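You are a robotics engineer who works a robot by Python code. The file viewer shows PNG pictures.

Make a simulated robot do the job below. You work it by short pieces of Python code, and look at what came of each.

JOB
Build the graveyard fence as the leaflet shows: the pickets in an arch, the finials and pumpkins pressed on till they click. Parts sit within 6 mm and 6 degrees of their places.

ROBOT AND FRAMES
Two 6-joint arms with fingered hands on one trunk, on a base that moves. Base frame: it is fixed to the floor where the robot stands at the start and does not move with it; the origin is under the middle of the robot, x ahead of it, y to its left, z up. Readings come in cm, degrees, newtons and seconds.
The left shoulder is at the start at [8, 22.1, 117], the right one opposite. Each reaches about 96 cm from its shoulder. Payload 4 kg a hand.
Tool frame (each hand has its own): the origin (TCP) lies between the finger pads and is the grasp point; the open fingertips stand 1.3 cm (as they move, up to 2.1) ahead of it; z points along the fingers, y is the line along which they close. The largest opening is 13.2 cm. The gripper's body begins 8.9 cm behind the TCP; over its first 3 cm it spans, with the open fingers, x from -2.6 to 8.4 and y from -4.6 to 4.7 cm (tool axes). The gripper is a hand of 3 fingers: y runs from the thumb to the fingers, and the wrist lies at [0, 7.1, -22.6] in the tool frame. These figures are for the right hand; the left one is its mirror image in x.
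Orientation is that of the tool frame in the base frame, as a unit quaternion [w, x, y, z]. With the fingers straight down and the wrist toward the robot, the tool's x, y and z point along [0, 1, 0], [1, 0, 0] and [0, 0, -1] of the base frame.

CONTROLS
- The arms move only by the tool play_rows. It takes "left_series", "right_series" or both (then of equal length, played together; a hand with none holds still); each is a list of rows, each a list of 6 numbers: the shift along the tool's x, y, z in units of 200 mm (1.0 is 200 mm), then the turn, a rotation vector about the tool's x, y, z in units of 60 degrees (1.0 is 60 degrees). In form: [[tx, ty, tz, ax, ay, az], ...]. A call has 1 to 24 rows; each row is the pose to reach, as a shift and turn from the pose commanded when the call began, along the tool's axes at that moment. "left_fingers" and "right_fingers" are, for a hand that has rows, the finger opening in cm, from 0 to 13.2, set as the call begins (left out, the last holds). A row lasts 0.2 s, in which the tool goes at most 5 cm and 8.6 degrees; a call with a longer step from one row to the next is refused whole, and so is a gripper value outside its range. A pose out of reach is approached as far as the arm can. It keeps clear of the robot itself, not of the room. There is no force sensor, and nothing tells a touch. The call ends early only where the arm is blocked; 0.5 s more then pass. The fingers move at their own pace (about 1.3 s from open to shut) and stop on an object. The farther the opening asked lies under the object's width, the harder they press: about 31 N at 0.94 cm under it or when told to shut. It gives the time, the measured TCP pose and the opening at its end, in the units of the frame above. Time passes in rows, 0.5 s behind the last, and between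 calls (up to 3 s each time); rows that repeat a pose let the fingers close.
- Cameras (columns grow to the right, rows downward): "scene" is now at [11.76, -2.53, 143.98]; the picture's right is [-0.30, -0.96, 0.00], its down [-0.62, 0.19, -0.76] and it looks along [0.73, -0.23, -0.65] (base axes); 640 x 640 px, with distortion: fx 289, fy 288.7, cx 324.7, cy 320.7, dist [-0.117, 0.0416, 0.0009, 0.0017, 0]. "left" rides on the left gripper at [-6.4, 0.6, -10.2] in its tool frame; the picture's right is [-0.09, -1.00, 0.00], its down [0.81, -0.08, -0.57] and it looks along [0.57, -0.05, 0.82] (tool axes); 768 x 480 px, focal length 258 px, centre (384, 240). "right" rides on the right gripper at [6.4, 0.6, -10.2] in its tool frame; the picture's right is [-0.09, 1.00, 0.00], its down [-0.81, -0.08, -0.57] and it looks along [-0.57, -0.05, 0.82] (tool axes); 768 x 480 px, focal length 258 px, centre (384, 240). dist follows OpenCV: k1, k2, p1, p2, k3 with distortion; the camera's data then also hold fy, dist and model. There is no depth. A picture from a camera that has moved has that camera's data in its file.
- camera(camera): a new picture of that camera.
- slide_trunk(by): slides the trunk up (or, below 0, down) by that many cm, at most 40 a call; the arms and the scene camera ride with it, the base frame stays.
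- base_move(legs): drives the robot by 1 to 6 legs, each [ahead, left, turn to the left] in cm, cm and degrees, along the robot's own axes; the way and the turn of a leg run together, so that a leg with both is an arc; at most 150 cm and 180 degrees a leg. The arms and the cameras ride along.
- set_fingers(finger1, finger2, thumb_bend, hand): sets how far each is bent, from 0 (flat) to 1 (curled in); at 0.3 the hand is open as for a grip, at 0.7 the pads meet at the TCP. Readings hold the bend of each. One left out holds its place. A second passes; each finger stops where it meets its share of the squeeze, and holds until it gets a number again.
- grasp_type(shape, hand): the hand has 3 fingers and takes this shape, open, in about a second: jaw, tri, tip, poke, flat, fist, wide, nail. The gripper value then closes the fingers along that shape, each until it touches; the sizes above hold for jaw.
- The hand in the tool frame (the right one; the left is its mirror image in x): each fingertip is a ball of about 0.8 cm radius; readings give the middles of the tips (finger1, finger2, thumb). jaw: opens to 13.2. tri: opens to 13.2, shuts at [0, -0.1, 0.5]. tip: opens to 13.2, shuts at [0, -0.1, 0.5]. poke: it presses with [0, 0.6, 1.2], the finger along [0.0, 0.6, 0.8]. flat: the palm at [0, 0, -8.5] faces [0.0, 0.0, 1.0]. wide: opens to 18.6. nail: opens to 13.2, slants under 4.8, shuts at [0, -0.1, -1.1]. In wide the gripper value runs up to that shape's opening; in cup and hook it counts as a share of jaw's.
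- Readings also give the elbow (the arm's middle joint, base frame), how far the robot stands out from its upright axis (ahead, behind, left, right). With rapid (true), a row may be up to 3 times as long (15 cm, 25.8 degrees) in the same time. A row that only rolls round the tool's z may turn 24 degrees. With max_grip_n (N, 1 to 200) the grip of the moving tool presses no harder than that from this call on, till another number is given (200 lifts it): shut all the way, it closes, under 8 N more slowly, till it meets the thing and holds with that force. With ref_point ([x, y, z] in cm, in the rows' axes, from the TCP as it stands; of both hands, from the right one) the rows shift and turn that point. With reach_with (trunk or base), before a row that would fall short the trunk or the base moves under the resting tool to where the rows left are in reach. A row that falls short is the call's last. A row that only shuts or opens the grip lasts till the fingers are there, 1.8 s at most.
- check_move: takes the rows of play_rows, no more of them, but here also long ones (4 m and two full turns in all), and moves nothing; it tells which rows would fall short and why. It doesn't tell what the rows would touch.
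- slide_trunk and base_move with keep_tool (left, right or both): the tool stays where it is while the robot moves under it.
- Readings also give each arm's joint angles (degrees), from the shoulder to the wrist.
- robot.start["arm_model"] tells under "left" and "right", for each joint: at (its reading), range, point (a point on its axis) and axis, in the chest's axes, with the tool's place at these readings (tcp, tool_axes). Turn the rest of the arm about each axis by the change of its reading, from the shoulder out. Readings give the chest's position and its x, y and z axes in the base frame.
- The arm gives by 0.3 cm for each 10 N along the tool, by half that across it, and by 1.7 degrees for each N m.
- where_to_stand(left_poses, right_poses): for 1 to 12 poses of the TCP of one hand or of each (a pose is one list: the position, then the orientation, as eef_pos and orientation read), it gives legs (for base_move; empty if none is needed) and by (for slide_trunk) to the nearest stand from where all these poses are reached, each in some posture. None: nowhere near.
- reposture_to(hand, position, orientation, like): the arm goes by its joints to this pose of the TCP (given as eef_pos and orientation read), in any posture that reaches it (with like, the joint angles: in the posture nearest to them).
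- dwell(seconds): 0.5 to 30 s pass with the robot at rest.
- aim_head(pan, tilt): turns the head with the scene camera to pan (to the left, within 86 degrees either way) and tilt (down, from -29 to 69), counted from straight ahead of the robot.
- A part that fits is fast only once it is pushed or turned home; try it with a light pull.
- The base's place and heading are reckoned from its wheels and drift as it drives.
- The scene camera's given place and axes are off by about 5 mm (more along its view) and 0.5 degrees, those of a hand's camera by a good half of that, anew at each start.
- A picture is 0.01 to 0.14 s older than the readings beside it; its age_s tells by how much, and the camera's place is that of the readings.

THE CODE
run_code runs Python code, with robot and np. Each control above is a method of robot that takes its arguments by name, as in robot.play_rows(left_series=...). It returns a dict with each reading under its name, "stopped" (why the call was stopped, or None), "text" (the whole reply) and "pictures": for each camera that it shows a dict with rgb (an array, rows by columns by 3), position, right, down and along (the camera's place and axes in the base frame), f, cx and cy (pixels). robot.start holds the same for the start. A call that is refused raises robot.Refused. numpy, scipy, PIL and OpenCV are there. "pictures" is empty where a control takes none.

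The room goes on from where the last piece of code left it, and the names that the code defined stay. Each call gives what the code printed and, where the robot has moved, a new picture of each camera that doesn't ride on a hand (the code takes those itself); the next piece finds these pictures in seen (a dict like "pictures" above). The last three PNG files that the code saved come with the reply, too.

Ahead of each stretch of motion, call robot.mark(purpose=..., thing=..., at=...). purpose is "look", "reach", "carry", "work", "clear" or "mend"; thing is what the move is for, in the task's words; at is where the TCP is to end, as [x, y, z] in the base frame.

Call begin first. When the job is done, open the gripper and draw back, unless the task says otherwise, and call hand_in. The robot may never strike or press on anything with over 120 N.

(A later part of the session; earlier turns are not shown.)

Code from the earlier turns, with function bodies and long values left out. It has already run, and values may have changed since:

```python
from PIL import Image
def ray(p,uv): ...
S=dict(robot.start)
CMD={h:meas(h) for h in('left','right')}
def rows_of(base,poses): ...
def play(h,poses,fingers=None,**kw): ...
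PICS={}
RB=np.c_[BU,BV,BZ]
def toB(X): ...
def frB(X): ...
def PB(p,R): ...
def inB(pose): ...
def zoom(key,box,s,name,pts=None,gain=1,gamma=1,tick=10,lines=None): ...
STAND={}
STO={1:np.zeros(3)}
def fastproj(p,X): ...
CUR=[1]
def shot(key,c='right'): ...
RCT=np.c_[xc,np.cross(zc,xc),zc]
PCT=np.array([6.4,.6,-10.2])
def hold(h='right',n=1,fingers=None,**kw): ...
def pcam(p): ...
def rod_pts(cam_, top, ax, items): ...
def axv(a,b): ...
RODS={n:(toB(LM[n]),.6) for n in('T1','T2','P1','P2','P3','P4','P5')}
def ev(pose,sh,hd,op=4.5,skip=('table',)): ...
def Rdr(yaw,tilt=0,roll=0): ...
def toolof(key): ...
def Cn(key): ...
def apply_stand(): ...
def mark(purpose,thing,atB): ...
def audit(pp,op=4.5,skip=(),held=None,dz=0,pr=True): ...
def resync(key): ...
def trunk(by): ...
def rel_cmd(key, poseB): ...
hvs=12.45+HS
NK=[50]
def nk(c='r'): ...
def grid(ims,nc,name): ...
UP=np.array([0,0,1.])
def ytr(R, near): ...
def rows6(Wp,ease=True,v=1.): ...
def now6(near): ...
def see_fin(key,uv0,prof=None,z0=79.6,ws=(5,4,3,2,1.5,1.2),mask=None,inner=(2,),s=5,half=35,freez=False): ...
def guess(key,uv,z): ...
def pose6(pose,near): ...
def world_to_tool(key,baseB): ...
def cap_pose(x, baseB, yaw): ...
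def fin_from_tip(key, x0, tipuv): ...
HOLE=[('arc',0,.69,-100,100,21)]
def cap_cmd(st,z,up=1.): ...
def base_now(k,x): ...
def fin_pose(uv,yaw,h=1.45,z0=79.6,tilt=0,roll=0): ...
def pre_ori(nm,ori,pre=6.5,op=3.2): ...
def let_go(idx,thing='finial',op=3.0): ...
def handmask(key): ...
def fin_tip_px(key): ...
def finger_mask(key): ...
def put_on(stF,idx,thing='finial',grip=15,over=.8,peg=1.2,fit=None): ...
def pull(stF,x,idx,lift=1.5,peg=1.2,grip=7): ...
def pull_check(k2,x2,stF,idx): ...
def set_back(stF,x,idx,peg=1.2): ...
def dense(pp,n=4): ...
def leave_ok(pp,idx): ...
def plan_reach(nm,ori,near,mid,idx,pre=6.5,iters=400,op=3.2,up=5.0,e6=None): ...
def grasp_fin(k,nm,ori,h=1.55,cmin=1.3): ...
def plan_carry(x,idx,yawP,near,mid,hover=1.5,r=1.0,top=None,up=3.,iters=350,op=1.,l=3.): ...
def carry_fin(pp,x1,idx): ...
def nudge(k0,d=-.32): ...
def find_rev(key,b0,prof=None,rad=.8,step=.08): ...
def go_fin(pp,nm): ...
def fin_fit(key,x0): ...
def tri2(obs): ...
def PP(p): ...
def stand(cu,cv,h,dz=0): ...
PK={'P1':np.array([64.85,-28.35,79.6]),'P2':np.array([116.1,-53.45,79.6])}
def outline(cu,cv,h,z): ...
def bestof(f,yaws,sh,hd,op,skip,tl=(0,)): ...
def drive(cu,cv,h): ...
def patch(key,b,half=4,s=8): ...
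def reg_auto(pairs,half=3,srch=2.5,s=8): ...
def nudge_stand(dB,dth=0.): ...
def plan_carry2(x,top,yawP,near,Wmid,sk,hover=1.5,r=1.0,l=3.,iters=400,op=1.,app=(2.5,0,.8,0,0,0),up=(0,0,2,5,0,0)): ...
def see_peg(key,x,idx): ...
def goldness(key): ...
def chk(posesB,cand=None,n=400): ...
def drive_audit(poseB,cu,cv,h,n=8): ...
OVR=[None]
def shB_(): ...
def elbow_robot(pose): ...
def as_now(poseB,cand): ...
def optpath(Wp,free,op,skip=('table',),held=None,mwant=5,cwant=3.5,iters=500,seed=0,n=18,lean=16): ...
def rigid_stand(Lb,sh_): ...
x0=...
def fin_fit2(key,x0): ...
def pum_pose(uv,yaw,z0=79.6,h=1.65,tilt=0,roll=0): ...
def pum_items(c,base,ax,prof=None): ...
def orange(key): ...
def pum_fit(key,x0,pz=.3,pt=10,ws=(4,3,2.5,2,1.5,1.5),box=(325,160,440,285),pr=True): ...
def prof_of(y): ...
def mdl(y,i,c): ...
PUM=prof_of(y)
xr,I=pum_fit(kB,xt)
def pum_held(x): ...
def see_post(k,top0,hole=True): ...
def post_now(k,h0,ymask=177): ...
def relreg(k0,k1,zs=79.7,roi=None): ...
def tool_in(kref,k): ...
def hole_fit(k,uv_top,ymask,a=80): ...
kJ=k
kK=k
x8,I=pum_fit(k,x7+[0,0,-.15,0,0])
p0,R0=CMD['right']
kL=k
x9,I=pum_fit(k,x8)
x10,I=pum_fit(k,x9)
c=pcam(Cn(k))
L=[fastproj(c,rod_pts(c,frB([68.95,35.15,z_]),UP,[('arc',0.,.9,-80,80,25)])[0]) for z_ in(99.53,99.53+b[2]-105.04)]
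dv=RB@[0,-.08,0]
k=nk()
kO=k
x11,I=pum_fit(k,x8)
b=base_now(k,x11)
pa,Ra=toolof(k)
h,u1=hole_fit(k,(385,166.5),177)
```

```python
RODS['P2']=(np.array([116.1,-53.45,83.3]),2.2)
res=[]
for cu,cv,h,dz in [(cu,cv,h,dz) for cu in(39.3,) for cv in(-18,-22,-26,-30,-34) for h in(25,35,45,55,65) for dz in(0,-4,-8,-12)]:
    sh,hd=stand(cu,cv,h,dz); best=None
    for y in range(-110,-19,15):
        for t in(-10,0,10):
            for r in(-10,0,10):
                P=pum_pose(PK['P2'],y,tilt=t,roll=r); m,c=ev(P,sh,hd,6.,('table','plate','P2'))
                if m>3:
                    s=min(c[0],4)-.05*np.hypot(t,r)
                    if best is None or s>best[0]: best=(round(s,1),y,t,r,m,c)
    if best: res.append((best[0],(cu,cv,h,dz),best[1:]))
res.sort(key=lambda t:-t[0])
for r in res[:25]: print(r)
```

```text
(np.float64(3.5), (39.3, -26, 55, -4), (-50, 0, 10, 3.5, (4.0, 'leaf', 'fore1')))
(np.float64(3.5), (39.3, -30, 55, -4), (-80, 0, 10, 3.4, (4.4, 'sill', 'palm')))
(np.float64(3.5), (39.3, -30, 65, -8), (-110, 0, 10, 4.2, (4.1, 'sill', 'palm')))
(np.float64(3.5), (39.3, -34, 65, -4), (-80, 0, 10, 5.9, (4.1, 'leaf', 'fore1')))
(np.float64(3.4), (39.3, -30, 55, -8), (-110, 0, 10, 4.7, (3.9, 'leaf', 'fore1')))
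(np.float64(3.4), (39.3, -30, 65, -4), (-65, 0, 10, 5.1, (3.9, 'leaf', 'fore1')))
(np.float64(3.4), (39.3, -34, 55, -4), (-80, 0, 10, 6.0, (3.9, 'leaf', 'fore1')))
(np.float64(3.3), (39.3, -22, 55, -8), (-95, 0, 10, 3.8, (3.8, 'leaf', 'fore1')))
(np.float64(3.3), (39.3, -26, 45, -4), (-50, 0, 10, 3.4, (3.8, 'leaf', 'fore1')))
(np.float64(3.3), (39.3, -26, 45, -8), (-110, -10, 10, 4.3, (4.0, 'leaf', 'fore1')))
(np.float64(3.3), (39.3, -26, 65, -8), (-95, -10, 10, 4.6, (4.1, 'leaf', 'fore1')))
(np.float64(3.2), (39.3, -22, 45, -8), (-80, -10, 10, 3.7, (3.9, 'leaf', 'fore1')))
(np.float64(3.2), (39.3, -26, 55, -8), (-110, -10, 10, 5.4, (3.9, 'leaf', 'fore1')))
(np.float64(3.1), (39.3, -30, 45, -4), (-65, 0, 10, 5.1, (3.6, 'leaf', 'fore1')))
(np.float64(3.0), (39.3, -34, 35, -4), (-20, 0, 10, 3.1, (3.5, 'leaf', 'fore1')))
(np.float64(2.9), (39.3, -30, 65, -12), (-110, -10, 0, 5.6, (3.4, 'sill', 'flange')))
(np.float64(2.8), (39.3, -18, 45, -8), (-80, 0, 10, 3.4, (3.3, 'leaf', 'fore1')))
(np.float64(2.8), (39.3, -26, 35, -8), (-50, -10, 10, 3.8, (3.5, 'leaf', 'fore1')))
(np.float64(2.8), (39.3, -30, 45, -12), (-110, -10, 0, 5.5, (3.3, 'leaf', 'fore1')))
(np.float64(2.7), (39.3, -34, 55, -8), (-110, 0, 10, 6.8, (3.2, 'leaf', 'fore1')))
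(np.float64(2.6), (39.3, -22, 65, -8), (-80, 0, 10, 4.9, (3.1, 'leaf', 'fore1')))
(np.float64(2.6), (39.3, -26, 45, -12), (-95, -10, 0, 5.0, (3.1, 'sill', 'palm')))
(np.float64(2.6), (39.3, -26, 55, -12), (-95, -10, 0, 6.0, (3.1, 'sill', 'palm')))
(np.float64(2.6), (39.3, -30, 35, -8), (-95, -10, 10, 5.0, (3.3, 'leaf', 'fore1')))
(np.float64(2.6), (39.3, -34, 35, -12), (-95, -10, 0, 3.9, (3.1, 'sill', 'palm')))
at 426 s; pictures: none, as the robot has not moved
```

```python
seen_=set()
for q in PICS:
    if 'S' in PICS[q] and STAND.get(q) not in seen_:
        seen_.add(STAND.get(q)); s_=PICS[q]['S']; print(q,STAND.get(q),toB(np.array(s_['chest position'])),[ (k_,v) for k_,v in s_.items() if 'base' in k_ or 'stands' in k_])
# the bin seen from the hand earlier
Rt=RB@Rdr(-198,3,0); pt=frB([44.5,32,106.]); Rc=Rt@RCT; cam0=dict(pcam(Cn(kO))); cam0.update(position=pt+Rt@PCT,right=Rc[:,0],down=Rc[:,1],along=Rc[:,2])
for uv in((318,272),(333,285),(298,275)):
    d=ray(cam0,uv); o=cam0['position']; print('bin',toB(o+d*(0-o[2])/d[2]))
for cand in[(39.3,-26,55,-4),(39.3,-30,55,-4),(39.3,-34,55,-4),(39.3,-26,45,-4),(39.3,-30,45,-4),(39.3,-34,65,-4),(39.3,-34,45,-4)]:
    for dz in(cand[3],0):
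        sh,hd=stand(*cand[:3],dz); o=[]
        for y in(-20,-10,0,10,20,30,40,50):
            for ro in(0,):
                P=pum_pose([68.5,-10.05],y,z0=105.,roll=ro); a=ev(P,sh,hd,5.8,('table','plate','postR')); b_=ev((P[0]+[0,0,7],P[1]),sh,hd,4.,('table','plate','postR'))
                o.append((y,a[0],b_[0],a[1][0]))
        print(cand,dz,sh.round(0),o)
```

```text
r6 1 [ 30.05   2.02 156.91] [('stands out', [77.0, 29.0, 81.8, 30.7])]
r22 2 [ 39.02 -29.73 156.86] [('stands out', [47.8, 29.0, 82.0, 30.1])]
s152 3 [ 38.33  -5.45 157.8 ] [('stands out', [63.3, 29.0, 82.0, 31.3])]
r162 4 [ 27.39  -0.64 158.  ] [('stands out', [29.0, 29.0, 81.8, 72.4])]
bin [-38.52 -43.39   0.  ]
bin [-35.36 -56.54   0.  ]
bin [-51.86 -41.07   0.  ]
(39.3, -26, 55, -4) -4 [ 62. -32. 154.] [(-20, -8.5, -17.7, 3.0), (-10, -2.2, -12.0, 3.6), (0, 4.4, -6.1, 4.3), (10, 7.2, -1.5, 4.7), (20, 5.9, -3.0, 4.2), (30, 4.7, -4.4, 3.5), (40, 3.7, -5.5, 2.9), (50, 3.0, -6.4, 2.3)]
(39.3, -26, 55, -4) 0 [ 62. -32. 158.] [(-20, -3.2, -12.5, 3.0), (-10, 3.2, -6.4, 3.6), (0, 10.0, -0.0, 4.3), (10, 12.9, 3.3, 4.7), (20, 11.7, 1.9, 4.2), (30, 10.6, 0.6, 3.5), (40, 9.7, -0.4, 2.9), (50, 9.0, -1.2, 2.3)]
(39.3, -30, 55, -4) -4 [ 62. -36. 154.] [(-20, -9.3, -17.9, 3.0), (-10, -3.1, -12.3, 3.6), (0, 3.2, -6.6, 4.3), (10, 9.7, -0.9, 4.7), (20, 10.6, 2.4, 4.2), (30, 9.3, 0.9, 3.5), (40, 8.1, -0.4, 2.9), (50, 7.3, -1.4, 2.3)]
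(39.3, -30, 55, -4) 0 [ 62. -36. 158.] [(-20, -4.1, -13.1, 3.0), (-10, 2.2, -7.1, 3.6), (0, 8.7, -1.0, 4.3), (10, 15.4, 5.2, 4.7), (20, 16.1, 6.9, 4.2), (30, 14.8, 5.5, 3.5), (40, 13.8, 4.3, 2.9), (50, 12.9, 3.3, 2.3)]
(39.3, -34, 55, -4) -4 [ 62. -40. 154.] [(-20, -9.4, -17.6, 3.0), (-10, -3.4, -12.0, 3.6), (0, 2.7, -6.5, 4.3), (10, 9.0, -1.0, 4.7), (20, 15.1, 4.3, 4.2), (30, 14.4, 6.6, 3.5), (40, 13.2, 5.2, 2.9), (50, 12.1, 4.1, 2.3)]
(39.3, -34, 55, -4) 0 [ 62. -40. 158.] [(-20, -4.5, -13.0, 3.0), (-10, 1.7, -7.2, 3.6), (0, 8.0, -1.2, 4.3), (10, 14.5, 4.7, 4.7), (20, 21.0, 10.6, 4.2), (30, 19.7, 10.9, 3.5), (40, 18.5, 9.5, 2.9), (50, 17.5, 8.5, 2.3)]
(39.3, -26, 45, -4) -4 [ 61. -36. 154.] [(-20, -7.4, -16.1, 3.0), (-10, -1.2, -10.5, 3.6), (0, 5.2, -4.8, 4.3), (10, 11.6, 0.8, 4.7), (20, 10.5, 2.2, 4.2), (30, 9.2, 0.8, 3.5), (40, 8.1, -0.4, 2.9), (50, 7.3, -1.4, 2.3)]
(39.3, -26, 45, -4) 0 [ 61. -36. 158.] [(-20, -2.2, -11.2, 3.0), (-10, 4.1, -5.2, 3.6), (0, 10.7, 0.9, 4.3), (10, 17.4, 7.1, 4.7), (20, 16.0, 6.7, 4.2), (30, 14.7, 5.4, 3.5), (40, 13.7, 4.2, 2.9), (50, 13.0, 3.4, 2.3)]
(39.3, -30, 45, -4) -4 [ 61. -40. 154.] [(-20, -7.8, -16.1, 3.0), (-10, -1.8, -10.5, 3.6), (0, 4.4, -5.0, 4.3), (10, 10.6, 0.5, 4.7), (20, 15.8, 5.7, 4.2), (30, 14.3, 6.5, 3.5), (40, 13.1, 5.1, 2.9), (50, 12.2, 4.1, 2.3)]
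(39.3, -30, 45, -4) 0 [ 61. -40. 158.] [(-20, -2.9, -11.5, 3.0), (-10, 3.3, -5.6, 3.6), (0, 9.7, 0.4, 4.3), (10, 16.2, 6.3, 4.7), (20, 21.0, 12.1, 4.2), (30, 19.6, 10.7, 3.5), (40, 18.4, 9.5, 2.9), (50, 17.5, 8.5, 2.3)]
(39.3, -34, 65, -4) -4 [ 63. -36. 154.] [(-20, -10.2, -18.8, 3.0), (-10, -4.1, -13.2, 3.6), (0, 2.2, -7.5, 4.3), (10, 8.7, -1.8, 4.7), (20, 10.6, 2.4, 4.2), (30, 9.2, 0.8, 3.5), (40, 8.1, -0.5, 2.9), (50, 7.1, -1.6, 2.3)]
(39.3, -34, 65, -4) 0 [ 63. -36. 158.] [(-20, -5.1, -14.0, 3.0), (-10, 1.2, -8.0, 3.6), (0, 7.7, -1.9, 4.3), (10, 14.4, 4.3, 4.7), (20, 16.1, 6.9, 4.2), (30, 14.8, 5.4, 3.5), (40, 13.7, 4.2, 2.9), (50, 12.8, 3.2, 2.3)]
(39.3, -34, 45, -4) -4 [ 61. -44. 154.] [(-20, -7.7, -15.5, 3.0), (-10, -1.7, -10.0, 3.6), (0, 4.3, -4.6, 4.3), (10, 10.3, 0.7, 4.7), (20, 16.2, 5.8, 4.2), (30, 20.0, 10.6, 3.5), (40, 18.6, 11.2, 2.9), (50, 17.5, 10.0, 2.3)]
(39.3, -34, 45, -4) 0 [ 61. -44. 158.] [(-20, -2.9, -11.1, 3.0), (-10, 3.2, -5.4, 3.6), (0, 9.4, 0.4, 4.3), (10, 15.7, 6.2, 4.7), (20, 21.9, 11.8, 4.2), (30, 25.0, 16.6, 3.5), (40, 23.7, 15.2, 2.9), (50, 22.7, 14.1, 2.3)]
at 426 s; pictures: none, as the robot has not moved
```

```python
CAND=(39.3,-30,45,-4); cand=stand(*CAND)
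c6=now6(0); print(c6)
upP=(np.array([68.,35.3,117.]),Rdr(0,0,-3))
print(ev(upP,*shB_(),5.8,('table',)))
endP,endS=drive_audit(upP,*CAND[:3])
for y in(-35,-50,-65,-80):
    for t in(-8,0,8):
        for r in(5,10,15):
            P=pum_pose(PK['P2'],y,tilt=t,roll=r); a=ev(P,*cand,6.,('table','plate','P2')); b_=ev((P[0]+[0,0,6],P[1]),*cand,6.,('table','plate','P2'))
            if a[0]>3 and a[1][0]>2.8: print(y,t,r,a,b_)
```

```text
[ 68.99  35.22 106.14   0.18   0.38  -5.82]
(16.7, (7.4, 'stemL', 'thc'))
0.00 [28.5  0.1] front 56.3 [ 68.  35. 117.] m 17 [(7.1, 'stemL', 'thc'), (7.7, 'pumL', 'thc')] left [ 21.  75. 102.]
0.12 [29.1 -3.9] front 57.3 [ 66.  34. 117.] m 17 [(7.1, 'stemL', 'thc'), (7.7, 'pumL', 'thc')] left [ 17.  71. 102.]
0.25 [29.9 -7.8] front 58.4 [ 65.  32. 117.] m 17 [(7.5, 'stemL', 'thc'), (7.8, 'pumL', 'thc')] left [ 13.  66. 102.]
0.38 [ 30.9 -11.7] front 59.7 [ 64.  30. 117.] m 17 [(8.0, 't1', 'thc'), (8.2, 't2', 'thc')] left [ 10.  61. 102.]
0.50 [ 32.1 -15.6] front 61.1 [ 62.  28. 117.] m 17 [(7.5, 't2', 'thc'), (8.4, 't1', 'thc')] left [  7.  56. 102.]
0.62 [ 33.6 -19.3] front 62.6 [ 61.  26. 117.] m 17 [(7.2, 't2', 'thc'), (8.5, 'f2', 'thc')] left [  4.  50. 102.]
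0.75 [ 35.3 -23. ] front 64.3 [ 60.  24. 117.] m 17 [(7.3, 't2', 'thc'), (8.1, 't3', 'thc')] left [  2.  45. 102.]
0.88 [ 37.2 -26.6] front 66.2 [ 60.  21. 117.] m 17 [(7.5, 't3', 'thc'), (8.0, 't2', 'thc')] left [  0.  39. 102.]
1.00 [ 39.3 -30. ] front 68.3 [ 59.  19. 117.] m 17 [(7.4, 't3', 'thc'), (8.0, 'f3', 'thc')] left [ -2.  34. 102.]
-35 0 5 (5.2, (2.9, 'sill', 'palm')) (24.2, (3.0, 'sill', 'palm'))
-50 0 5 (3.7, (3.1, 'sill', 'palm')) (24.1, (3.2, 'sill', 'palm'))
-65 -8 15 (4.9, (3.7, 'leaf', 'fore1')) (25.4, (3.6, 'leaf', 'fore1'))
-65 0 10 (5.1, (3.6, 'leaf', 'fore1')) (25.7, (3.4, 'leaf', 'fore1'))
-80 -8 15 (4.7, (3.9, 'leaf', 'fore1')) (25.2, (3.7, 'leaf', 'fore1'))
-80 0 15 (5.9, (2.9, 'leaf', 'fore1')) (26.9, (3.0, 'leaf', 'fore1'))
at 426 s; pictures: none, as the robot has not moved
```

```python
OVR[0]=cand
ori2=(-65,0,10); P=pum_pose(PK['P2'],ori2[0],tilt=ori2[1],roll=ori2[2]); e6=np.r_[P[0]+[0,0,6.],ori2]
s6=np.r_[endP[0]-[0,0,4],ytr(endP[1],27)]; print(s6)
Wp=[s6,[64,8,118,18,0,0],[78,-8,118,0,0,0],[96,-30,112,-30,0,5],[110,-47,98,-55,0,10],e6]
WpR=optpath(Wp,[1,2,3,4],6.,skip=('plate',),iters=600,cwant=4.,n=26)
pp=rows6(WpR,v=.95); audit(pp,6.,skip=('plate',))
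posesB=[inB(p) for p in pp]+[P]
OVR[0]=None
print(len(posesB)); print(chk([(s6[:3],Rdr(*s6[3:]))]+posesB[:23],cand,600))
```

```text
[ 58.81  19.14 113.    26.66  -0.    -3.  ]
cost 13.02 iters 599
[[ 58.8  19.1 113.   26.7  -0.   -3. ]
 [ 62.1   4.4 117.1  30.4   0.5  -0.9]
 [ 74.4  -8.1 114.5  19.2   0.4   0.4]
 [ 93.3 -26.6 111.   -8.3  -0.8   0. ]
 [110.5 -46.5  95.4 -49.6  -2.6  -0.5]
 [115.9 -53.6  87.7 -65.    0.   10. ]]
0 [ 58.88  17.01 113.9 ] m 14 D 58.0 [ -54.   85.  -39. -101. -123.] [(4.9, 'f3', 'thc'), (4.9, 't3', 'thb')]
1 [ 59.46  12.91 115.44] m 10 D 53.1 [ -54.   97.  -40. -105. -128.] [(4.4, 'f4', 'thc'), (4.6, 't4', 'thb')]
2 [ 60.43   9.05 116.55] m 8 D 48.7 [ -53.  107.  -40. -107. -132.] [(3.7, 't4', 'thc'), (3.9, 'f4', 'thc')]
3 [ 61.66   5.48 117.1 ] m 6 D 44.8 [ -52.  115.  -40. -109. -135.] [(4.0, 't5', 'thc'), (5.0, 't4', 'thc')]
4 [ 63.25   2.23 117.01] m 5 D 41.6 [ -51.  122.  -39. -110. -137.] [(3.9, 't5', 'thc'), (5.3, 'f5', 'thc')]
5 [ 65.86  -0.73 116.5 ] m 5 D 38.9 [ -47.  127.  -38. -110. -138.] [(4.8, 't6', 'thc'), (5.5, 't5', 'thc')]
6 [ 69.07  -3.52 115.76] m 7 D 36.9 [ -42.  131.  -37. -108. -139.] [(6.0, 't6', 'thc'), (7.0, 't7', 'f1c')]
7 [ 72.4   -6.28 114.98] m 9 D 35.4 [ -36.  133.  -35. -106. -139.] [(6.1, 't7', 'f2c'), (7.4, 'postR', 'f1c')]
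8 [ 75.4   -9.11 114.36] m 11 D 34.2 [ -29.  136.  -34. -104. -141.] [(7.1, 'postR', 'f2c'), (7.2, 't7', 'f2c')]
9 [ 78.36 -11.98 113.86] m 10 D 33.3 [ -22.  137.  -32. -102. -142.] [(7.6, 'lanR', 'thc'), (8.0, 'postR', 'f2c')]
10 [ 81.36 -14.85 113.41] m 9 D 32.8 [ -15.  138.  -30. -100. -144.] [(6.2, 'leaf', 'thc'), (8.0, 'lanR', 'thc')]
11 [ 84.37 -17.72 112.96] m 9 D 32.9 [  -7.  138.  -27.  -98. -146.] [(5.4, 'leaf', 'thc'), (9.1, 'lanR', 'f2c')]
12 [ 87.32 -20.56 112.46] m 10 D 33.4 [   1.  137.  -25.  -97. -148.] [(5.6, 'leaf', 'f1c'), (10.3, 'lanR', 'f2c')]
13 [ 90.18 -23.38 111.86] m 12 D 34.4 [   8.  135.  -24.  -95. -150.] [(4.2, 'leaf', 'f2c'), (12.5, 'lanR', 'f2c')]
14 [ 92.88 -26.16 111.12] m 14 D 35.8 [  15.  133.  -23.  -93. -151.] [(4.1, 'leaf', 'f1c'), (15.2, 'lanR', 'f2c')]
15 [ 95.43 -28.9  110.07] m 18 D 37.6 [  21.  129.  -22.  -91. -151.] [(5.0, 'leaf', 'f1c'), (18.2, 'lanR', 'f2c')]
16 [ 97.91 -31.64 108.53] m 22 D 39.9 [  27.  125.  -22.  -89. -150.] [(6.7, 'leaf', 'f1c'), (20.9, 'lanR', 'f2b')]
17 [100.32 -34.34 106.59] m 24 D 42.7 [  31.  120.  -22.  -86. -148.] [(8.4, 'leaf', 'f1b'), (19.5, 'sill', 'thc')]
18 [102.65 -37.03 104.36] m 27 D 45.8 [  36.  113.  -23.  -83. -145.] [(10.0, 'leaf', 'fore1'), (16.6, 'sill', 'thb')]
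19 [104.92 -39.69 101.94] m 30 D 49.2 [  39.  106.  -24.  -80. -142.] [(8.3, 'leaf', 'fore1'), (13.8, 'sill', 'thb')]
20 [107.1  -42.31  99.42] m 34 D 52.7 [  43.   98.  -26.  -77. -138.] [(6.7, 'leaf', 'fore1'), (11.1, 'sill', 'thb')]
21 [109.22 -44.91  96.9 ] m 39 D 56.2 [  46.   90.  -27.  -73. -133.] [(5.5, 'leaf', 'fore1'), (8.9, 'sill', 'thb')]
22 [111.25 -47.46  94.46] m 45 D 59.7 [  48.   81.  -29.  -70. -127.] [(4.7, 'leaf', 'fore1'), (6.8, 'sill', 'tha')]
23 [113.17 -49.95  91.85] m 45 D 62.5 [  51.   72.  -31.  -64. -120.] [(4.2, 'leaf', 'fore1'), (5.8, 'sill', 'tha')]
24 [114.99 -52.4   89.08] m 32 D 65.0 [  54.   63.  -33.  -56. -112.] [(3.6, 'leaf', 'fore1'), (4.4, 'P2', 'thc')]
25 [115.87 -53.61  87.66] m 26 D 66.4 [  55.   58.  -35.  -52. -106.] [(3.3, 'P2', 'f1c'), (3.4, 'leaf', 'fore1')]
rows 26 min margin 5.0 worst (3.3, 'P2', 'f1c')
27
every row is in reach
right fingertips at the last pose, as now bent (base frame): [[72.6, -58.9, 98.2], [75.0, -58.8, 98.2], [74.0, -66.1, 97.9]]
at 426 s; pictures: scene
```

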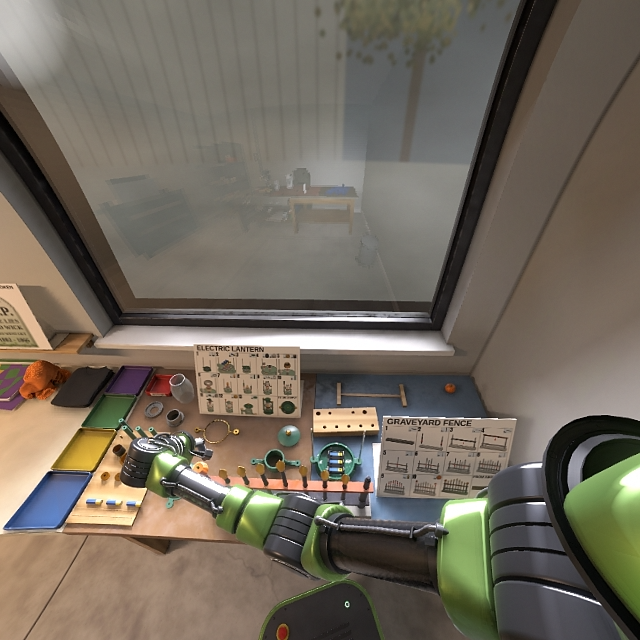

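```python
print(chk(posesB[0::2]+posesB[-2:],cand,300))
OVR[0]=cand
xg=world_to_tool(kO,[0,0,0]); Rg=Rdr(*ori2); ag=Rg.T@np.array([0,0,-1.]); x2g=np.r_[Rg.T@(PK['P2']-P[0]),np.degrees(np.arctan2(ag[0],ag[2])),np.degrees(np.arctan2(ag[1],ag[2]))]; print(x2g)
topR=np.array([68.5,-10.05,106.3])
for y in(0,10,20,30,40,50):
    print(y,[ev(cap_pose(x2g,topR+[0,0,dz],y),*cand,5.8 if dz<0 else 4.,('table','plate','postR')) for dz in(5.7,2,-1.5)])
OVR[0]=None
for y in(20,30,40):
    print(y,chk(posesB[0:8:2]+[cap_pose(x2g,topR+[0,0,dz],y) for dz in(5.7,2,-2.2)],cand,200))
```

```text
every row is in reach
right fingertips at the last pose, as now bent (base frame): [[73.6, -66.4, 85.0], [75.9, -66.9, 85.4], [73.3, -73.8, 85.3]]
[ 0.09  0.05  2.07 10.    0.  ]
0 [(2.5, (7.1, 't7', 'f2c')), (8.2, (4.9, 't7', 'f2c')), (13.3, (4.3, 'f7', 'f2c'))]
10 [(4.4, (7.4, 't7', 'thc')), (8.5, (5.3, 't7', 'f2c')), (12.9, (4.7, 'f7', 'thc'))]
20 [(3.2, (7.0, 't7', 'thc')), (7.3, (5.0, 't7', 'thc')), (11.7, (4.1, 'f7', 'thc'))]
30 [(2.3, (6.7, 't7', 'thc')), (6.5, (4.5, 't7', 'thc')), (10.9, (3.5, 'f7', 'thc'))]
40 [(1.9, (6.4, 't7', 'thc')), (6.1, (4.0, 't7', 'thc')), (10.6, (2.8, 'f7', 'thc'))]
50 [(1.9, (6.1, 't7', 'thc')), (6.1, (3.6, 't7', 'thc')), (10.6, (2.2, 'f7', 'thc'))]
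20 every row is in reach
right fingertips at the last pose, as now bent (base frame): [[58.2, -7.2, 109.5], [58.9, -4.9, 109.9], [65.5, -8.2, 109.8]]
30 every row is in reach
right fingertips at the last pose, as now bent (base frame): [[58.3, -7.8, 109.5], [58.6, -5.5, 109.9], [65.7, -7.5, 109.8]]
40 every row is in reach
right fingertips at the last pose, as now bent (base frame): [[58.5, -8.5, 109.5], [58.4, -6.1, 109.9], [65.8, -6.9, 109.8]]
at 426 s; pictures: scene
```

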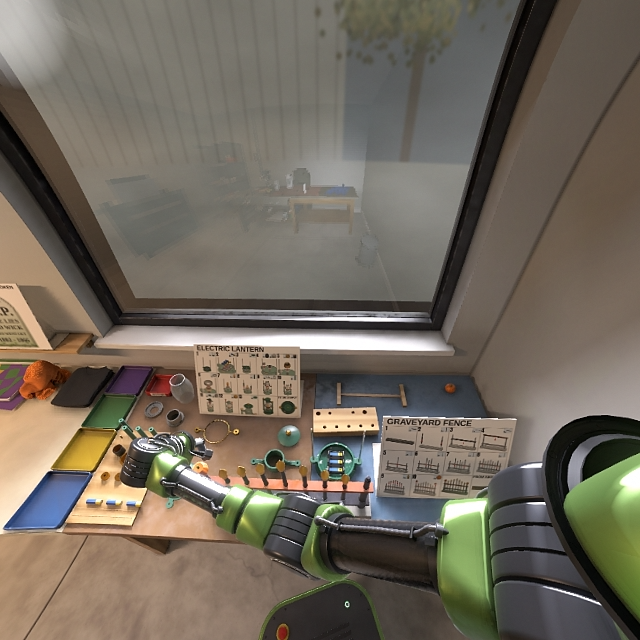

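```python
c6=now6(0)
pp=[PB(c6[:3]+[0,0,1.5],Rdr(*c6[3:])),PB(c6[:3]+[0,0,4.5],Rdr(*c6[3:]))]+rows6([c6+[0,0,4.5,0,0,0],[68,35.3,117,0,0,-3]],ease=False)
m,w=audit(pp,5.8,skip=('table','plate','pumL','stemL','postL'),pr=False); assert m>5 and w[0]>2.5
mark('clear','pumpkin',[68,35.3,117]); play('right',pp); shot('s188','scene'); shot('r188')
mark('reach','pumpkin',P[0]); drive(*CAND[:3]); trunk(-4)
shot('s189','scene'); shot('r189')
prs=[(101.5,3,83.6),(95,-2,83.6),(108,-4.5,81),(74,52.5,82),(116.1,-53.45,81.5),(93,38,80),(108.5,-33,81)]
obs=reg_auto([('s189','s188',b_) for b_ in prs])
Image.fromarray(PICS['r189']['rgb']).save('b.png')
```

```text
rows 5 min margin 16.7 worst (4.2, 'f1', 'f1c')
right t 427.8 at [ 73.21  22.59 117.12] dev [-0.    0.02  0.12] rot dev [-0.11 -0.25  0.26] open 5.7 chest z 157.91
leg [-6.716794212230674, -31.596353132978404, 26.659803368659958]
base_move stopped None t 430.5 base [32.14, -36.98, 35.3] chest [32.03, -36.43, 157.92] [[0.8156, 0.5786, -0.0012], [-0.5786, 0.8156, -0.0011], [0.0004, 0.0016, 1.0]] right [ 60.73   8.92 117.24] dev [ 0.11 -0.09  0.19] [-0.08 -0.15  0.24]
centre [ 38.03 -30.12 157.92] shoulder [ 59.22 -40.09 157.93] heading 45.65247442114358
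(array([ 60.07, -39.67, 157.93]), np.float64(45.419244683221535)) [ 58.15  19.63 117.24] [ 58.03  19.71 117.05]
trunk None [31.95, -36.32, 153.81] dev [-0.02 -0.    0.07]
s189 [101.5   3.   83.6] shift [-0.75  1.38] ncc 0.97
s189 [95.  -2.  83.6] shift [-0.62  1.38] ncc 0.99
s189 [108.   -4.5  81. ] shift [-0.88  1.62] ncc 0.96
s189 [74.  52.5 82. ] shift [-2.38  1.25] ncc 0.30
s189 [116.1  -53.45  81.5 ] shift [-0.12  1.62] ncc 0.94
s189 [93. 38. 80.] shift [ 0.62 -2.5 ] ncc 0.16
s189 [108.5 -33.   81. ] shift [-0.38  1.5 ] ncc 0.95
at 432 s; pictures: scene, a.png, b.png
```

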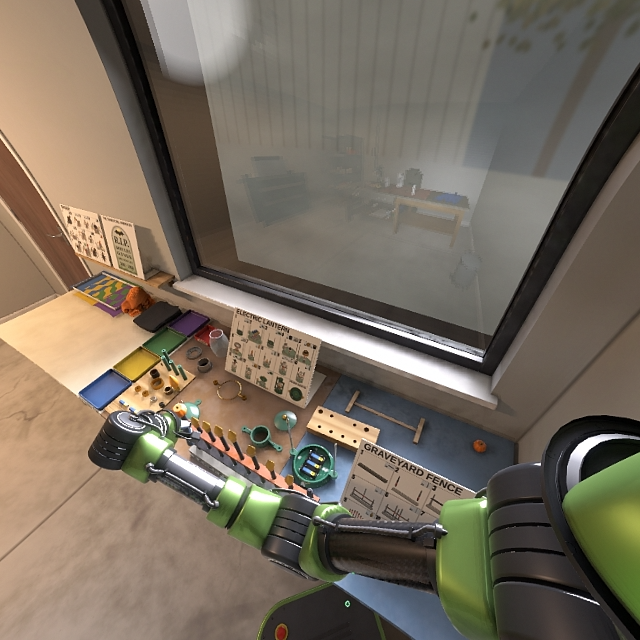

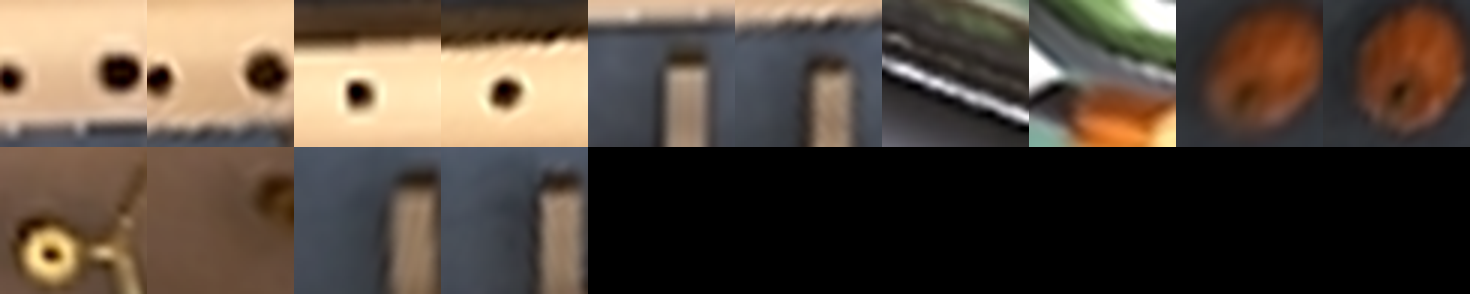

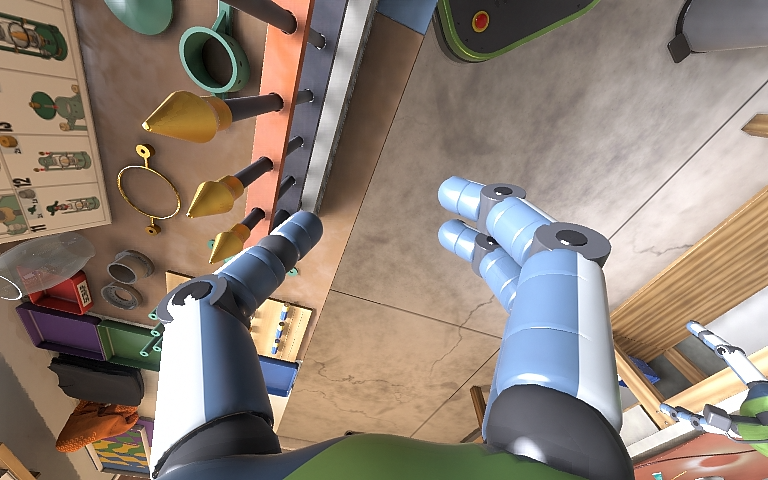

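```python
Lb=np.array([(101.5,3,83.6),(95,-2,83.6),(108,-4.5,81),(116.1,-53.45,81.5),(108.5,-33,81)]); sh_=np.array([(-.75,1.38),(-.62,1.38),(-.88,1.62),(-.12,1.62),(-.38,1.5)])
STO[CUR[0]]=rigid_stand(Lb,sh_); apply_stand()
c=pcam(Cn('r189')); pts=[fastproj(c,rod_pts(c,frB([68.5,hvs[i],99.53]),UP,HOLE)[0]) for i in range(1,5)]
ims=[zoom('r189',(230,0,330,240),4,None,pts=np.vstack(pts),gamma=.8)]
for i,z_ in((3,108.05),(2,105.5),(1,103.)):
    b,I=see_fin('r189',find_rev('r189',[68.5,hvs[i],z_],rad=1.2),z0=z_,freez=False,ws=(3,2.5,2,1.5,1.2),half=50,s=4,inner=()); ims.append(I); print(i,b[:2]-[68.5,hvs[i]])
grid(ims,4,'a.png')
print('P2 scene',guess('s189',(480,446.5),81.1), 'leaf top corners',guess('s189',(365,441.5),106.35))
```

```text
[ 1.73 -0.48 -0.91] [ 0.03 -0.08  0.12 -0.01 -0.15  0.13  0.01 -0.01 -0.01 -0.03]
stand 5 [ 1.73 -0.48 -0.91] centre [ 39.22 -30.23 153.81] shoulder [ 60.25 -40.54 153.85] heading 44.8
r189 at [ 69.13  18.04 108.05] sd [0.01 0.01] med 0.16
3 [0.63 0.09]
r189 at [ 69.18  23.53 105.5 ] sd [0.01 0.01] med 0.16
2 [0.68 0.08]
r189 at [ 69.2   29.17 103.  ] sd [0.01 0.02] med 0.28
1 [0.7  0.22]
P2 scene [115.9  -53.24  81.1 ] leaf top corners [ 86.52 -17.17 106.35]
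at 432 s; pictures: a.png
```

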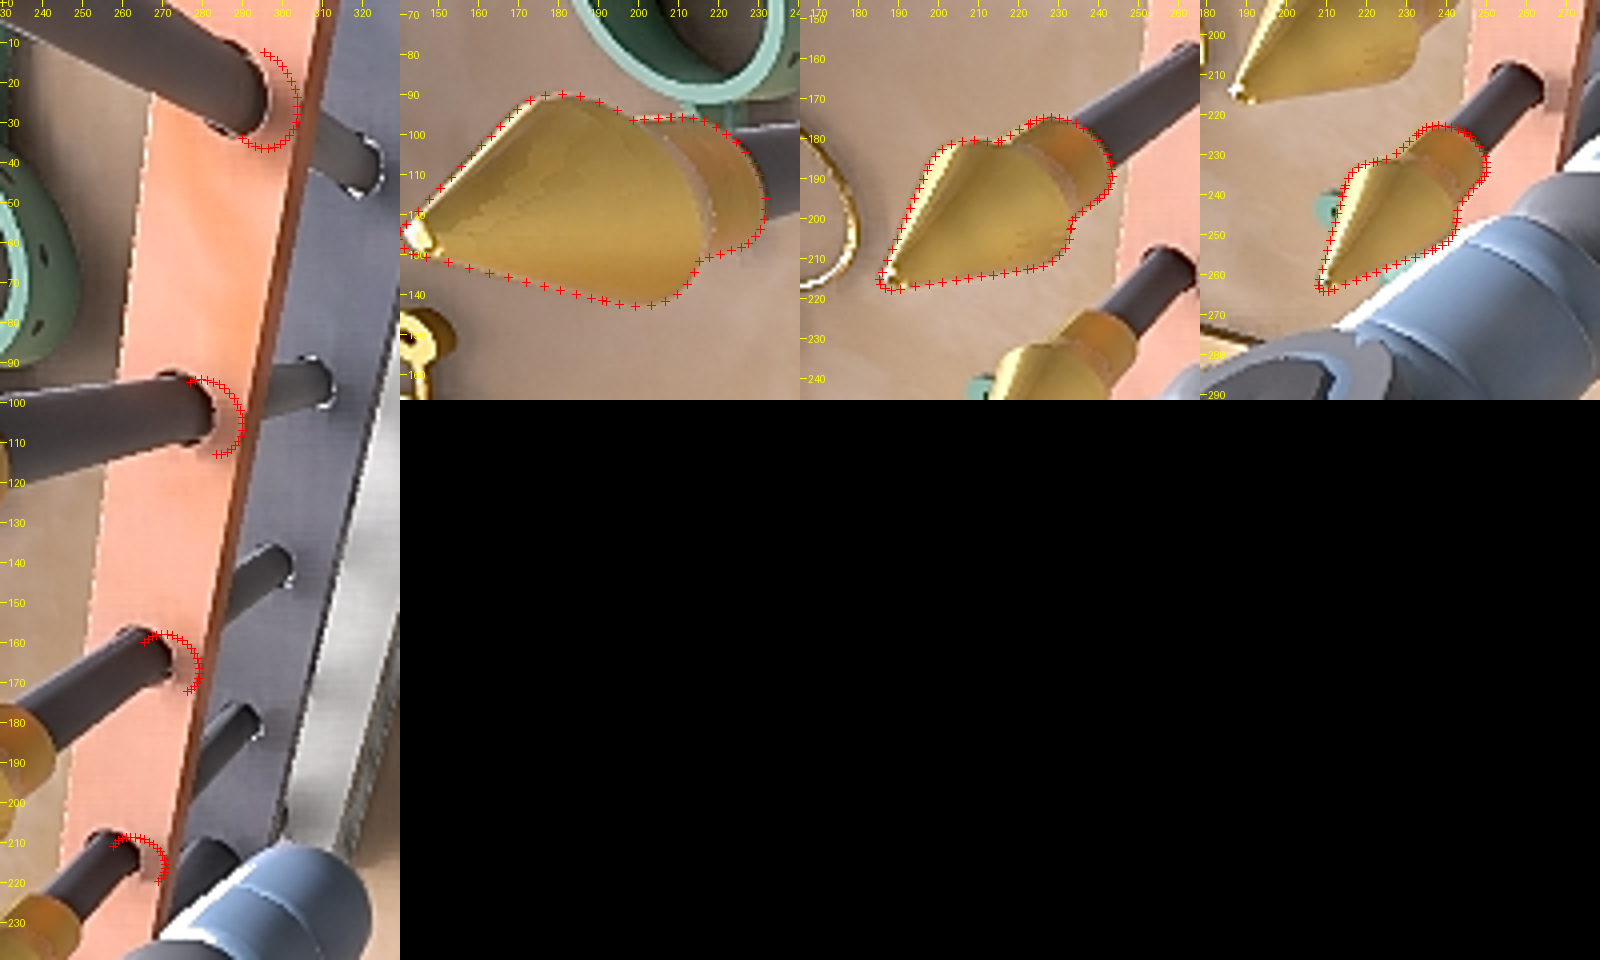

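```python
nudge_stand([-.55,-.1]); resync('r189')
sh,hd=shB_(); print(sh,hd)
for dz in(0,-1.5,-3):
    o=[]
    for y in(-20,-35,-50,-65,-80,-95,-110):
        for t in(-12,-8,-4,0,4):
            for r in(0,4,8,12):
                P=pum_pose([115.9,-53.4],y,tilt=t,roll=r); a=ev(P,sh+[0,0,dz],hd,6.,('table','plate','P2'))
                if a[0]>2.5: o.append((round(a[1][0]-.04*np.hypot(t,r)+.05*min(a[0],6),2),y,t,r,a))
    o.sort(reverse=True); print(dz,o[:6])
for y,t,r in((-65,0,10),(-50,0,8),(-65,-4,12)):
    P=pum_pose([115.9,-53.4],y,tilt=t,roll=r); print(ev(P,sh,hd,6.,('table','plate','P2')),[chk(posesB[0::2]+[(P[0]-[0,0,d],P[1])],None,60) for d in(0,.5,1.)])
```

```text
stand 5 [ 1.17 -0.49 -0.91] centre [ 38.67 -30.33 153.81] shoulder [ 59.7  -40.64 153.85] heading 44.8
[ 59.7  -40.64 153.85] 44.75010007199998
0 [(np.float64(3.59), -65, 4, 8, (2.9, (3.8, 'leaf', 'fore1'))), (np.float64(3.58), -65, -4, 12, (3.7, (3.9, 'leaf', 'fore1'))), (np.float64(3.46), -50, 4, 4, (3.8, (3.5, 'leaf', 'fore1'))), (np.float64(3.4), -50, 0, 8, (4.5, (3.5, 'leaf', 'fore1'))), (np.float64(3.39), -50, -4, 12, (4.0, (3.7, 'leaf', 'fore1'))), (np.float64(3.14), -35, 0, 8, (5.1, (3.2, 'leaf', 'fore1')))]
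-1.5 [(np.float64(4.08), -95, -8, 12, (3.1, (4.5, 'leaf', 'fore1'))), (np.float64(3.99), -95, -12, 12, (3.3, (4.5, 'leaf', 'fore1'))), (np.float64(3.79), -65, -12, 12, (3.4, (4.3, 'leaf', 'fore1'))), (np.float64(3.68), -65, -8, 8, (2.7, (4.0, 'sill', 'palm'))), (np.float64(3.63), -80, -12, 12, (4.1, (4.1, 'leaf', 'fore1'))), (np.float64(3.5), -65, -4, 8, (5.2, (3.6, 'leaf', 'fore1')))]
-3 [(np.float64(4.3), -95, -8, 8, (3.1, (4.6, 'leaf', 'fore1'))), (np.float64(4.18), -95, -12, 8, (3.2, (4.6, 'leaf', 'fore1'))), (np.float64(3.75), -80, -12, 8, (4.5, (4.1, 'leaf', 'fore1'))), (np.float64(3.65), -65, -12, 8, (4.6, (4.0, 'leaf', 'fore1'))), (np.float64(3.63), -110, -8, 12, (4.1, (4.0, 'leaf', 'fore1'))), (np.float64(3.25), -80, -8, 8, (6.1, (3.4, 'leaf', 'fore1')))]
(3.7, (3.8, 'leaf', 'fore1')) ['every row is in reach\nright fingertips at the last pose, as ', 'every row is in reach\nright fingertips at the last pose, as ', 'every row is in reach\nright fingertips at the last pose, as ']
(4.5, (3.5, 'leaf', 'fore1')) ['every row is in reach\nright fingertips at the last pose, as ', 'every row is in reach\nright fingertips at the last pose, as ', 'every row is in reach\nright fingertips at the last pose, as ']
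(3.7, (3.9, 'leaf', 'fore1')) ['every row is in reach\nright fingertips at the last pose, as ', 'every row is in reach\nright fingertips at the last pose, as ', 'every row is in reach\nright fingertips at the last pose, as ']
at 432 s; pictures: scene
```

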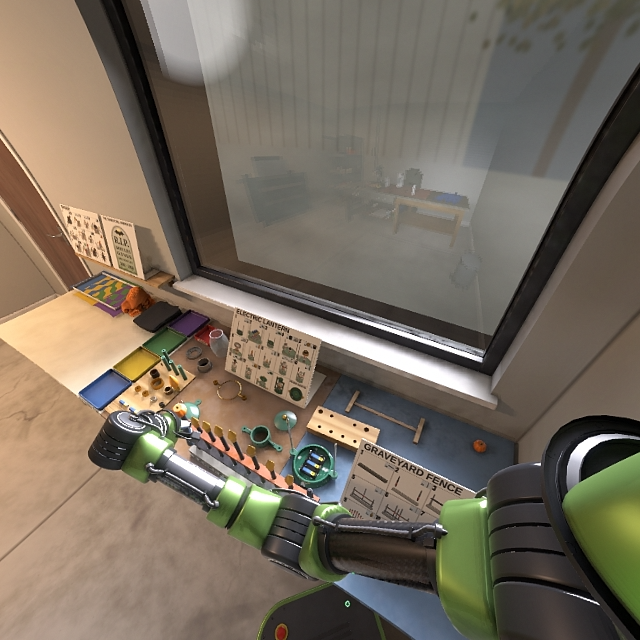

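```python
PK['P2']=np.array([115.9,-53.4,79.6]); RODS['P2']=(np.array([115.9,-53.4,83.3]),2.2)
ori2=(-50,0,8); P=pum_pose(PK['P2'],ori2[0],tilt=ori2[1],roll=ori2[2]); e6=np.r_[P[0]+[0,0,6.],ori2]
Wp=np.array(WpR); Wp[0]=now6(27); Wp[-1]=e6; Wp[4,3]=-40
WpR=optpath(Wp,[1,2,3,4],6.,skip=('plate',),iters=500,cwant=4.,n=26)
pp=rows6(WpR,v=1.08); m,w=audit(pp,6.2,skip=('plate',))
print(len(pp),robot.check_move(right_series=rows_of(CMD['right'],pp[:24]))['text'][:100])
```

```text
cost 12.76 iters 499
[[ 58.5  18.6 113.1  26.5   0.1  -3. ]
 [ 62.5   4.1 117.5  28.9   1.3  -1.2]
 [ 75.8  -9.2 114.5  17.7   0.2  -0.7]
 [ 92.2 -25.3 111.2  -4.7  -2.1   0.1]
 [110.  -46.5  95.4 -34.7  -6.3   0.7]
 [115.7 -53.6  87.7 -50.    0.    8. ]]
0 [ 58.7   16.39 114.09] m 14 D 57.9 [ -53.   85.  -40. -101. -124.] [(5.0, 'f3', 'thc'), (5.0, 't3', 'thc')]
1 [ 59.55  12.06 115.83] m 10 D 52.7 [ -53.   98.  -40. -105. -129.] [(4.2, 'f4', 'thc'), (4.3, 't4', 'thb')]
2 [ 60.85   8.   117.03] m 7 D 48.1 [ -52.  108.  -41. -108. -133.] [(3.8, 't4', 'thc'), (4.2, 'f4', 'thc')]
3 [ 62.4    4.27 117.5 ] m 5 D 44.1 [ -51.  117.  -41. -110. -136.] [(3.9, 't5', 'thc'), (5.6, 'f5', 'thc')]
4 [ 64.56   0.9  117.24] m 5 D 40.9 [ -48.  123.  -40. -110. -138.] [(4.6, 't5', 'thc'), (5.6, 't6', 'thc')]
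5 [ 67.63  -2.2  116.53] m 6 D 38.6 [ -44.  128.  -39. -109. -140.] [(5.5, 't6', 'thc'), (7.2, 'f6', 'thc')]
6 [ 71.16  -5.15 115.61] m 7 D 36.8 [ -37.  131.  -37. -108. -141.] [(6.5, 't7', 'f2c'), (7.3, 't6', 'f2c')]
7 [ 74.65  -8.11 114.73] m 9 D 35.6 [ -30.  133.  -34. -106. -142.] [(6.8, 't7', 'f2c'), (7.3, 'postR', 'f2c')]
8 [ 77.83 -11.18 114.07] m 12 D 34.6 [ -23.  135.  -32. -103. -144.] [(7.8, 'lanR', 'thc'), (7.8, 'postR', 'f2c')]
9 [ 81.05 -14.28 113.53] m 11 D 34.0 [ -15.  136.  -29. -101. -146.] [(6.5, 'leaf', 'thc'), (7.8, 'lanR', 'thc')]
10 [ 84.29 -17.37 113.02] m 11 D 34.0 [  -7.  136.  -27.  -99. -148.] [(5.4, 'leaf', 'thc'), (9.1, 'lanR', 'f2c')]
11 [ 87.46 -20.45 112.44] m 12 D 34.6 [   1.  135.  -24.  -98. -150.] [(5.7, 'leaf', 'f1c'), (10.3, 'lanR', 'f2c')]
12 [ 90.48 -23.5  111.74] m 14 D 35.7 [   9.  133.  -22.  -96. -151.] [(4.2, 'leaf', 'f2c'), (12.7, 'lanR', 'f2c')]
13 [ 93.3  -26.52 110.8 ] m 17 D 37.2 [  17.  130.  -20.  -94. -153.] [(4.0, 'leaf', 'f1c'), (15.6, 'lanR', 'f2c')]
14 [ 95.99 -29.53 109.36] m 18 D 39.3 [  23.  126.  -19.  -91. -154.] [(5.2, 'leaf', 'f1c'), (18.8, 'lanR', 'f2c')]
15 [ 98.59 -32.54 107.47] m 18 D 41.9 [  29.  121.  -17.  -88. -154.] [(7.0, 'leaf', 'f1b'), (21.0, 'side', 'elbow')]
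16 [101.1  -35.53 105.22] m 18 D 44.9 [  34.  115.  -16.  -84. -154.] [(9.0, 'leaf', 'f1b'), (17.9, 'sill', 'thb')]
17 [103.53 -38.49 102.74] m 18 D 48.3 [  39.  108.  -16.  -80. -154.] [(9.0, 'leaf', 'fore1'), (14.7, 'sill', 'thb')]
18 [105.9  -41.4  100.12] m 20 D 51.9 [  43.  100.  -16.  -76. -152.] [(7.3, 'leaf', 'fore1'), (11.7, 'sill', 'thb')]
19 [108.21 -44.26  97.47] m 22 D 55.5 [  47.   92.  -16.  -71. -150.] [(5.9, 'leaf', 'fore1'), (9.1, 'sill', 'thb')]
20 [110.48 -47.04  94.88] m 26 D 59.1 [  50.   82.  -18.  -66. -146.] [(5.0, 'leaf', 'fore1'), (6.5, 'sill', 'tha')]
21 [112.65 -49.72  92.14] m 32 D 62.2 [  52.   73.  -20.  -59. -140.] [(4.3, 'leaf', 'fore1'), (4.9, 'sill', 'tha')]
22 [114.72 -52.32  89.18] m 32 D 65.0 [  55.   63.  -24.  -50. -131.] [(3.6, 'leaf', 'fore1'), (4.5, 'P2', 'thc')]
23 [115.73 -53.61  87.67] m 25 D 66.5 [  56.   58.  -27.  -45. -125.] [(3.4, 'P2', 'f1c'), (3.4, 'leaf', 'fore1')]
rows 24 min margin 5.0 worst (3.4, 'P2', 'f1c')
24 every row is in reach
right fingertips at the last pose, as now bent (base frame): [[101.4, -69.2, 8
at 432 s; pictures: scene
```

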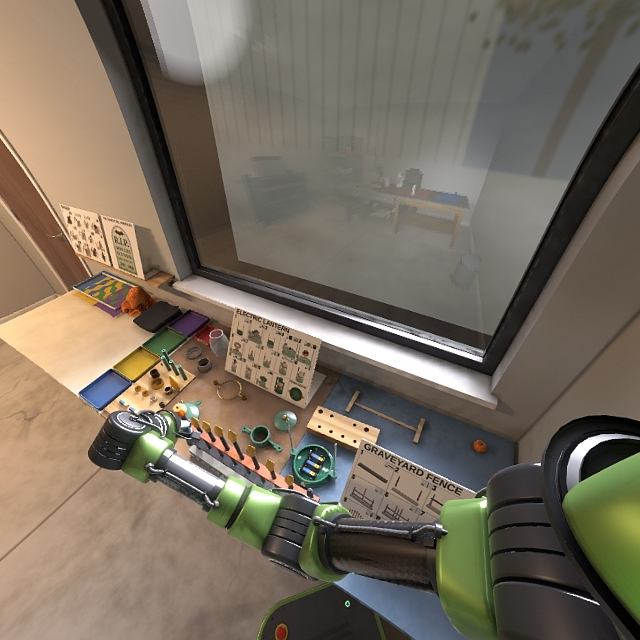

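```python
sc=tri2([('s188',(454.5,351)),('s189',(497.5,402))]); print('sill corner',sc)
assert sc[0]>120.5
mark('reach','pumpkin',P[0]); play('right',pp,fingers=6.2); k=nk(); k='r190'; shot(k); kA2=k
b,I=see_fin(k,find_rev(k,PK['P2'],PUM,rad=1.2),prof=PUM,inner=(6,),half=55,s=6,ws=(2.5,2,2,1.5,1.2)); I.save('a.png'); Image.fromarray(PICS[k]['rgb']).save('b.png')
```

```text
sill corner [124.   -52.63  96.96]
right t 437.7 at [104.5  -73.38  87.59] dev [ 0.22  0.06 -0.08] rot dev [ 0.01 -0.2  -0.04] open 6.15 chest z 153.91
r190 at [115.75 -52.94  79.6 ] sd [0.01 0.01] med 0.20
at 438 s; pictures: scene, a.png, b.png
```

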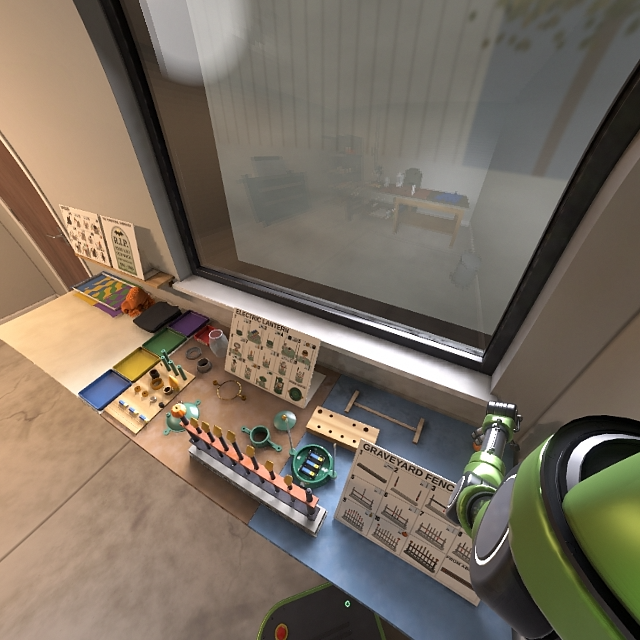

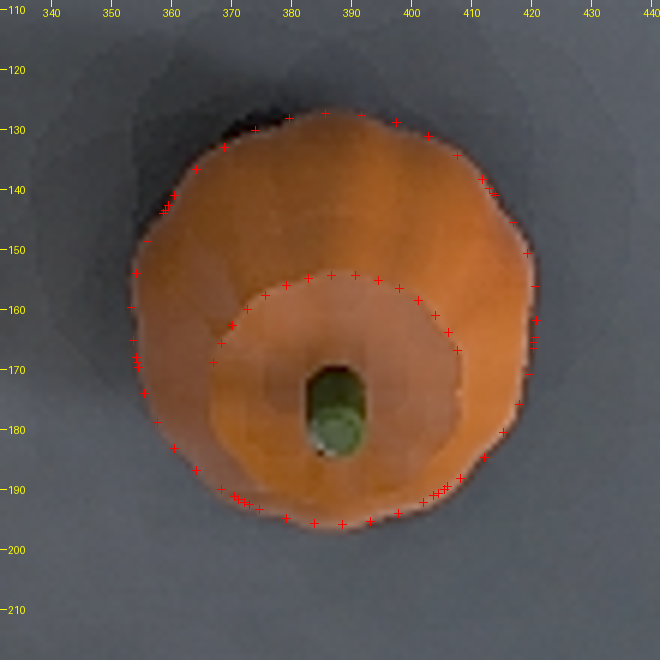

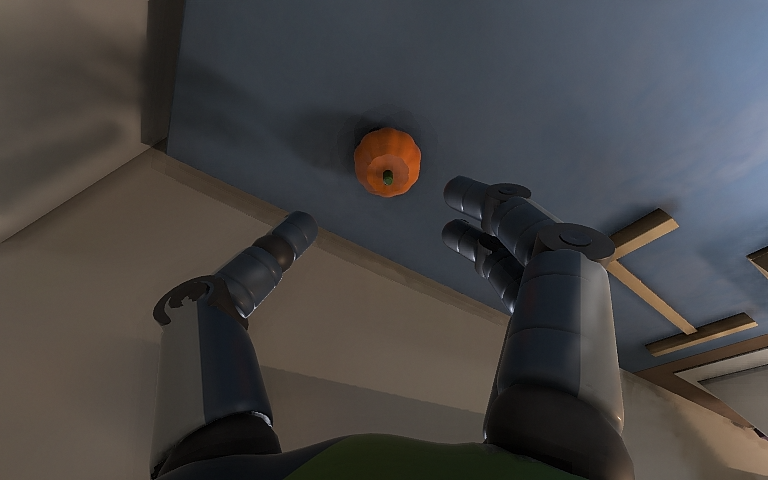

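```python
NK[0]=190; PK['P2']=b
def pum_pose(uv,yaw,z0=79.6,h=1.65,tilt=0,roll=0):
    R=Rdr(yaw,tilt,roll); return np.array([uv[0],uv[1],z0+h])-R@np.array([-.27,.05,.45]),R
gp=pum_pose(b[:2],ori2[0],tilt=ori2[1],roll=ori2[2],h=1.8); g6=pose6(inB(rel_cmd(k,gp)),ori2[0]); c6=now6(ori2[0])
m6=g6*.5+c6*.5; m6[:2]=g6[:2]; pp=rows6([c6,m6,g6],v=.75)
m,w=audit(pp,6.2,skip=('table','plate','P2'),pr=False); t=robot.check_move(right_series=rows_of(CMD['right'],pp))['text'][:200]; print(t)
assert m>3 and w[0]>2.7 and 'every row is in reach' in t
play('right',pp); k=nk(); shot(k); kB2=k
x0=world_to_tool(k,b); print('pred in tool',x0); xr,I=pum_fit(k,x0,pt=1.); I.save('a.png'); print(S['right_fingertips'])
a=axv(*xr[3:]); print('axis at the fingertips',xr[:3]+a*(.45-xr[2])/a[2],'height of the tips',(xr[2]-.45)/a[2])
```

```text
rows 3 min margin 6.8 worst (2.7, 'leaf', 'fore1')
every row is in reach
right fingertips at the last pose, as now bent (base frame): [[100.9, -68.7, 81.1], [103.0, -67.5, 81.5], [106.0, -74.9, 81.4]]
Traceback (most recent call last):
  File "code272", line 7, in <module>
    assert m>3 and w[0]>2.7 and 'every row is in reach' in t
           ^^^^^^^^^^^^^^^^^^^^^^^^^^^^^^^^^^^^^^^^^^^^^^^^^
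AssertionError
at 438 s; pictures: scene
```

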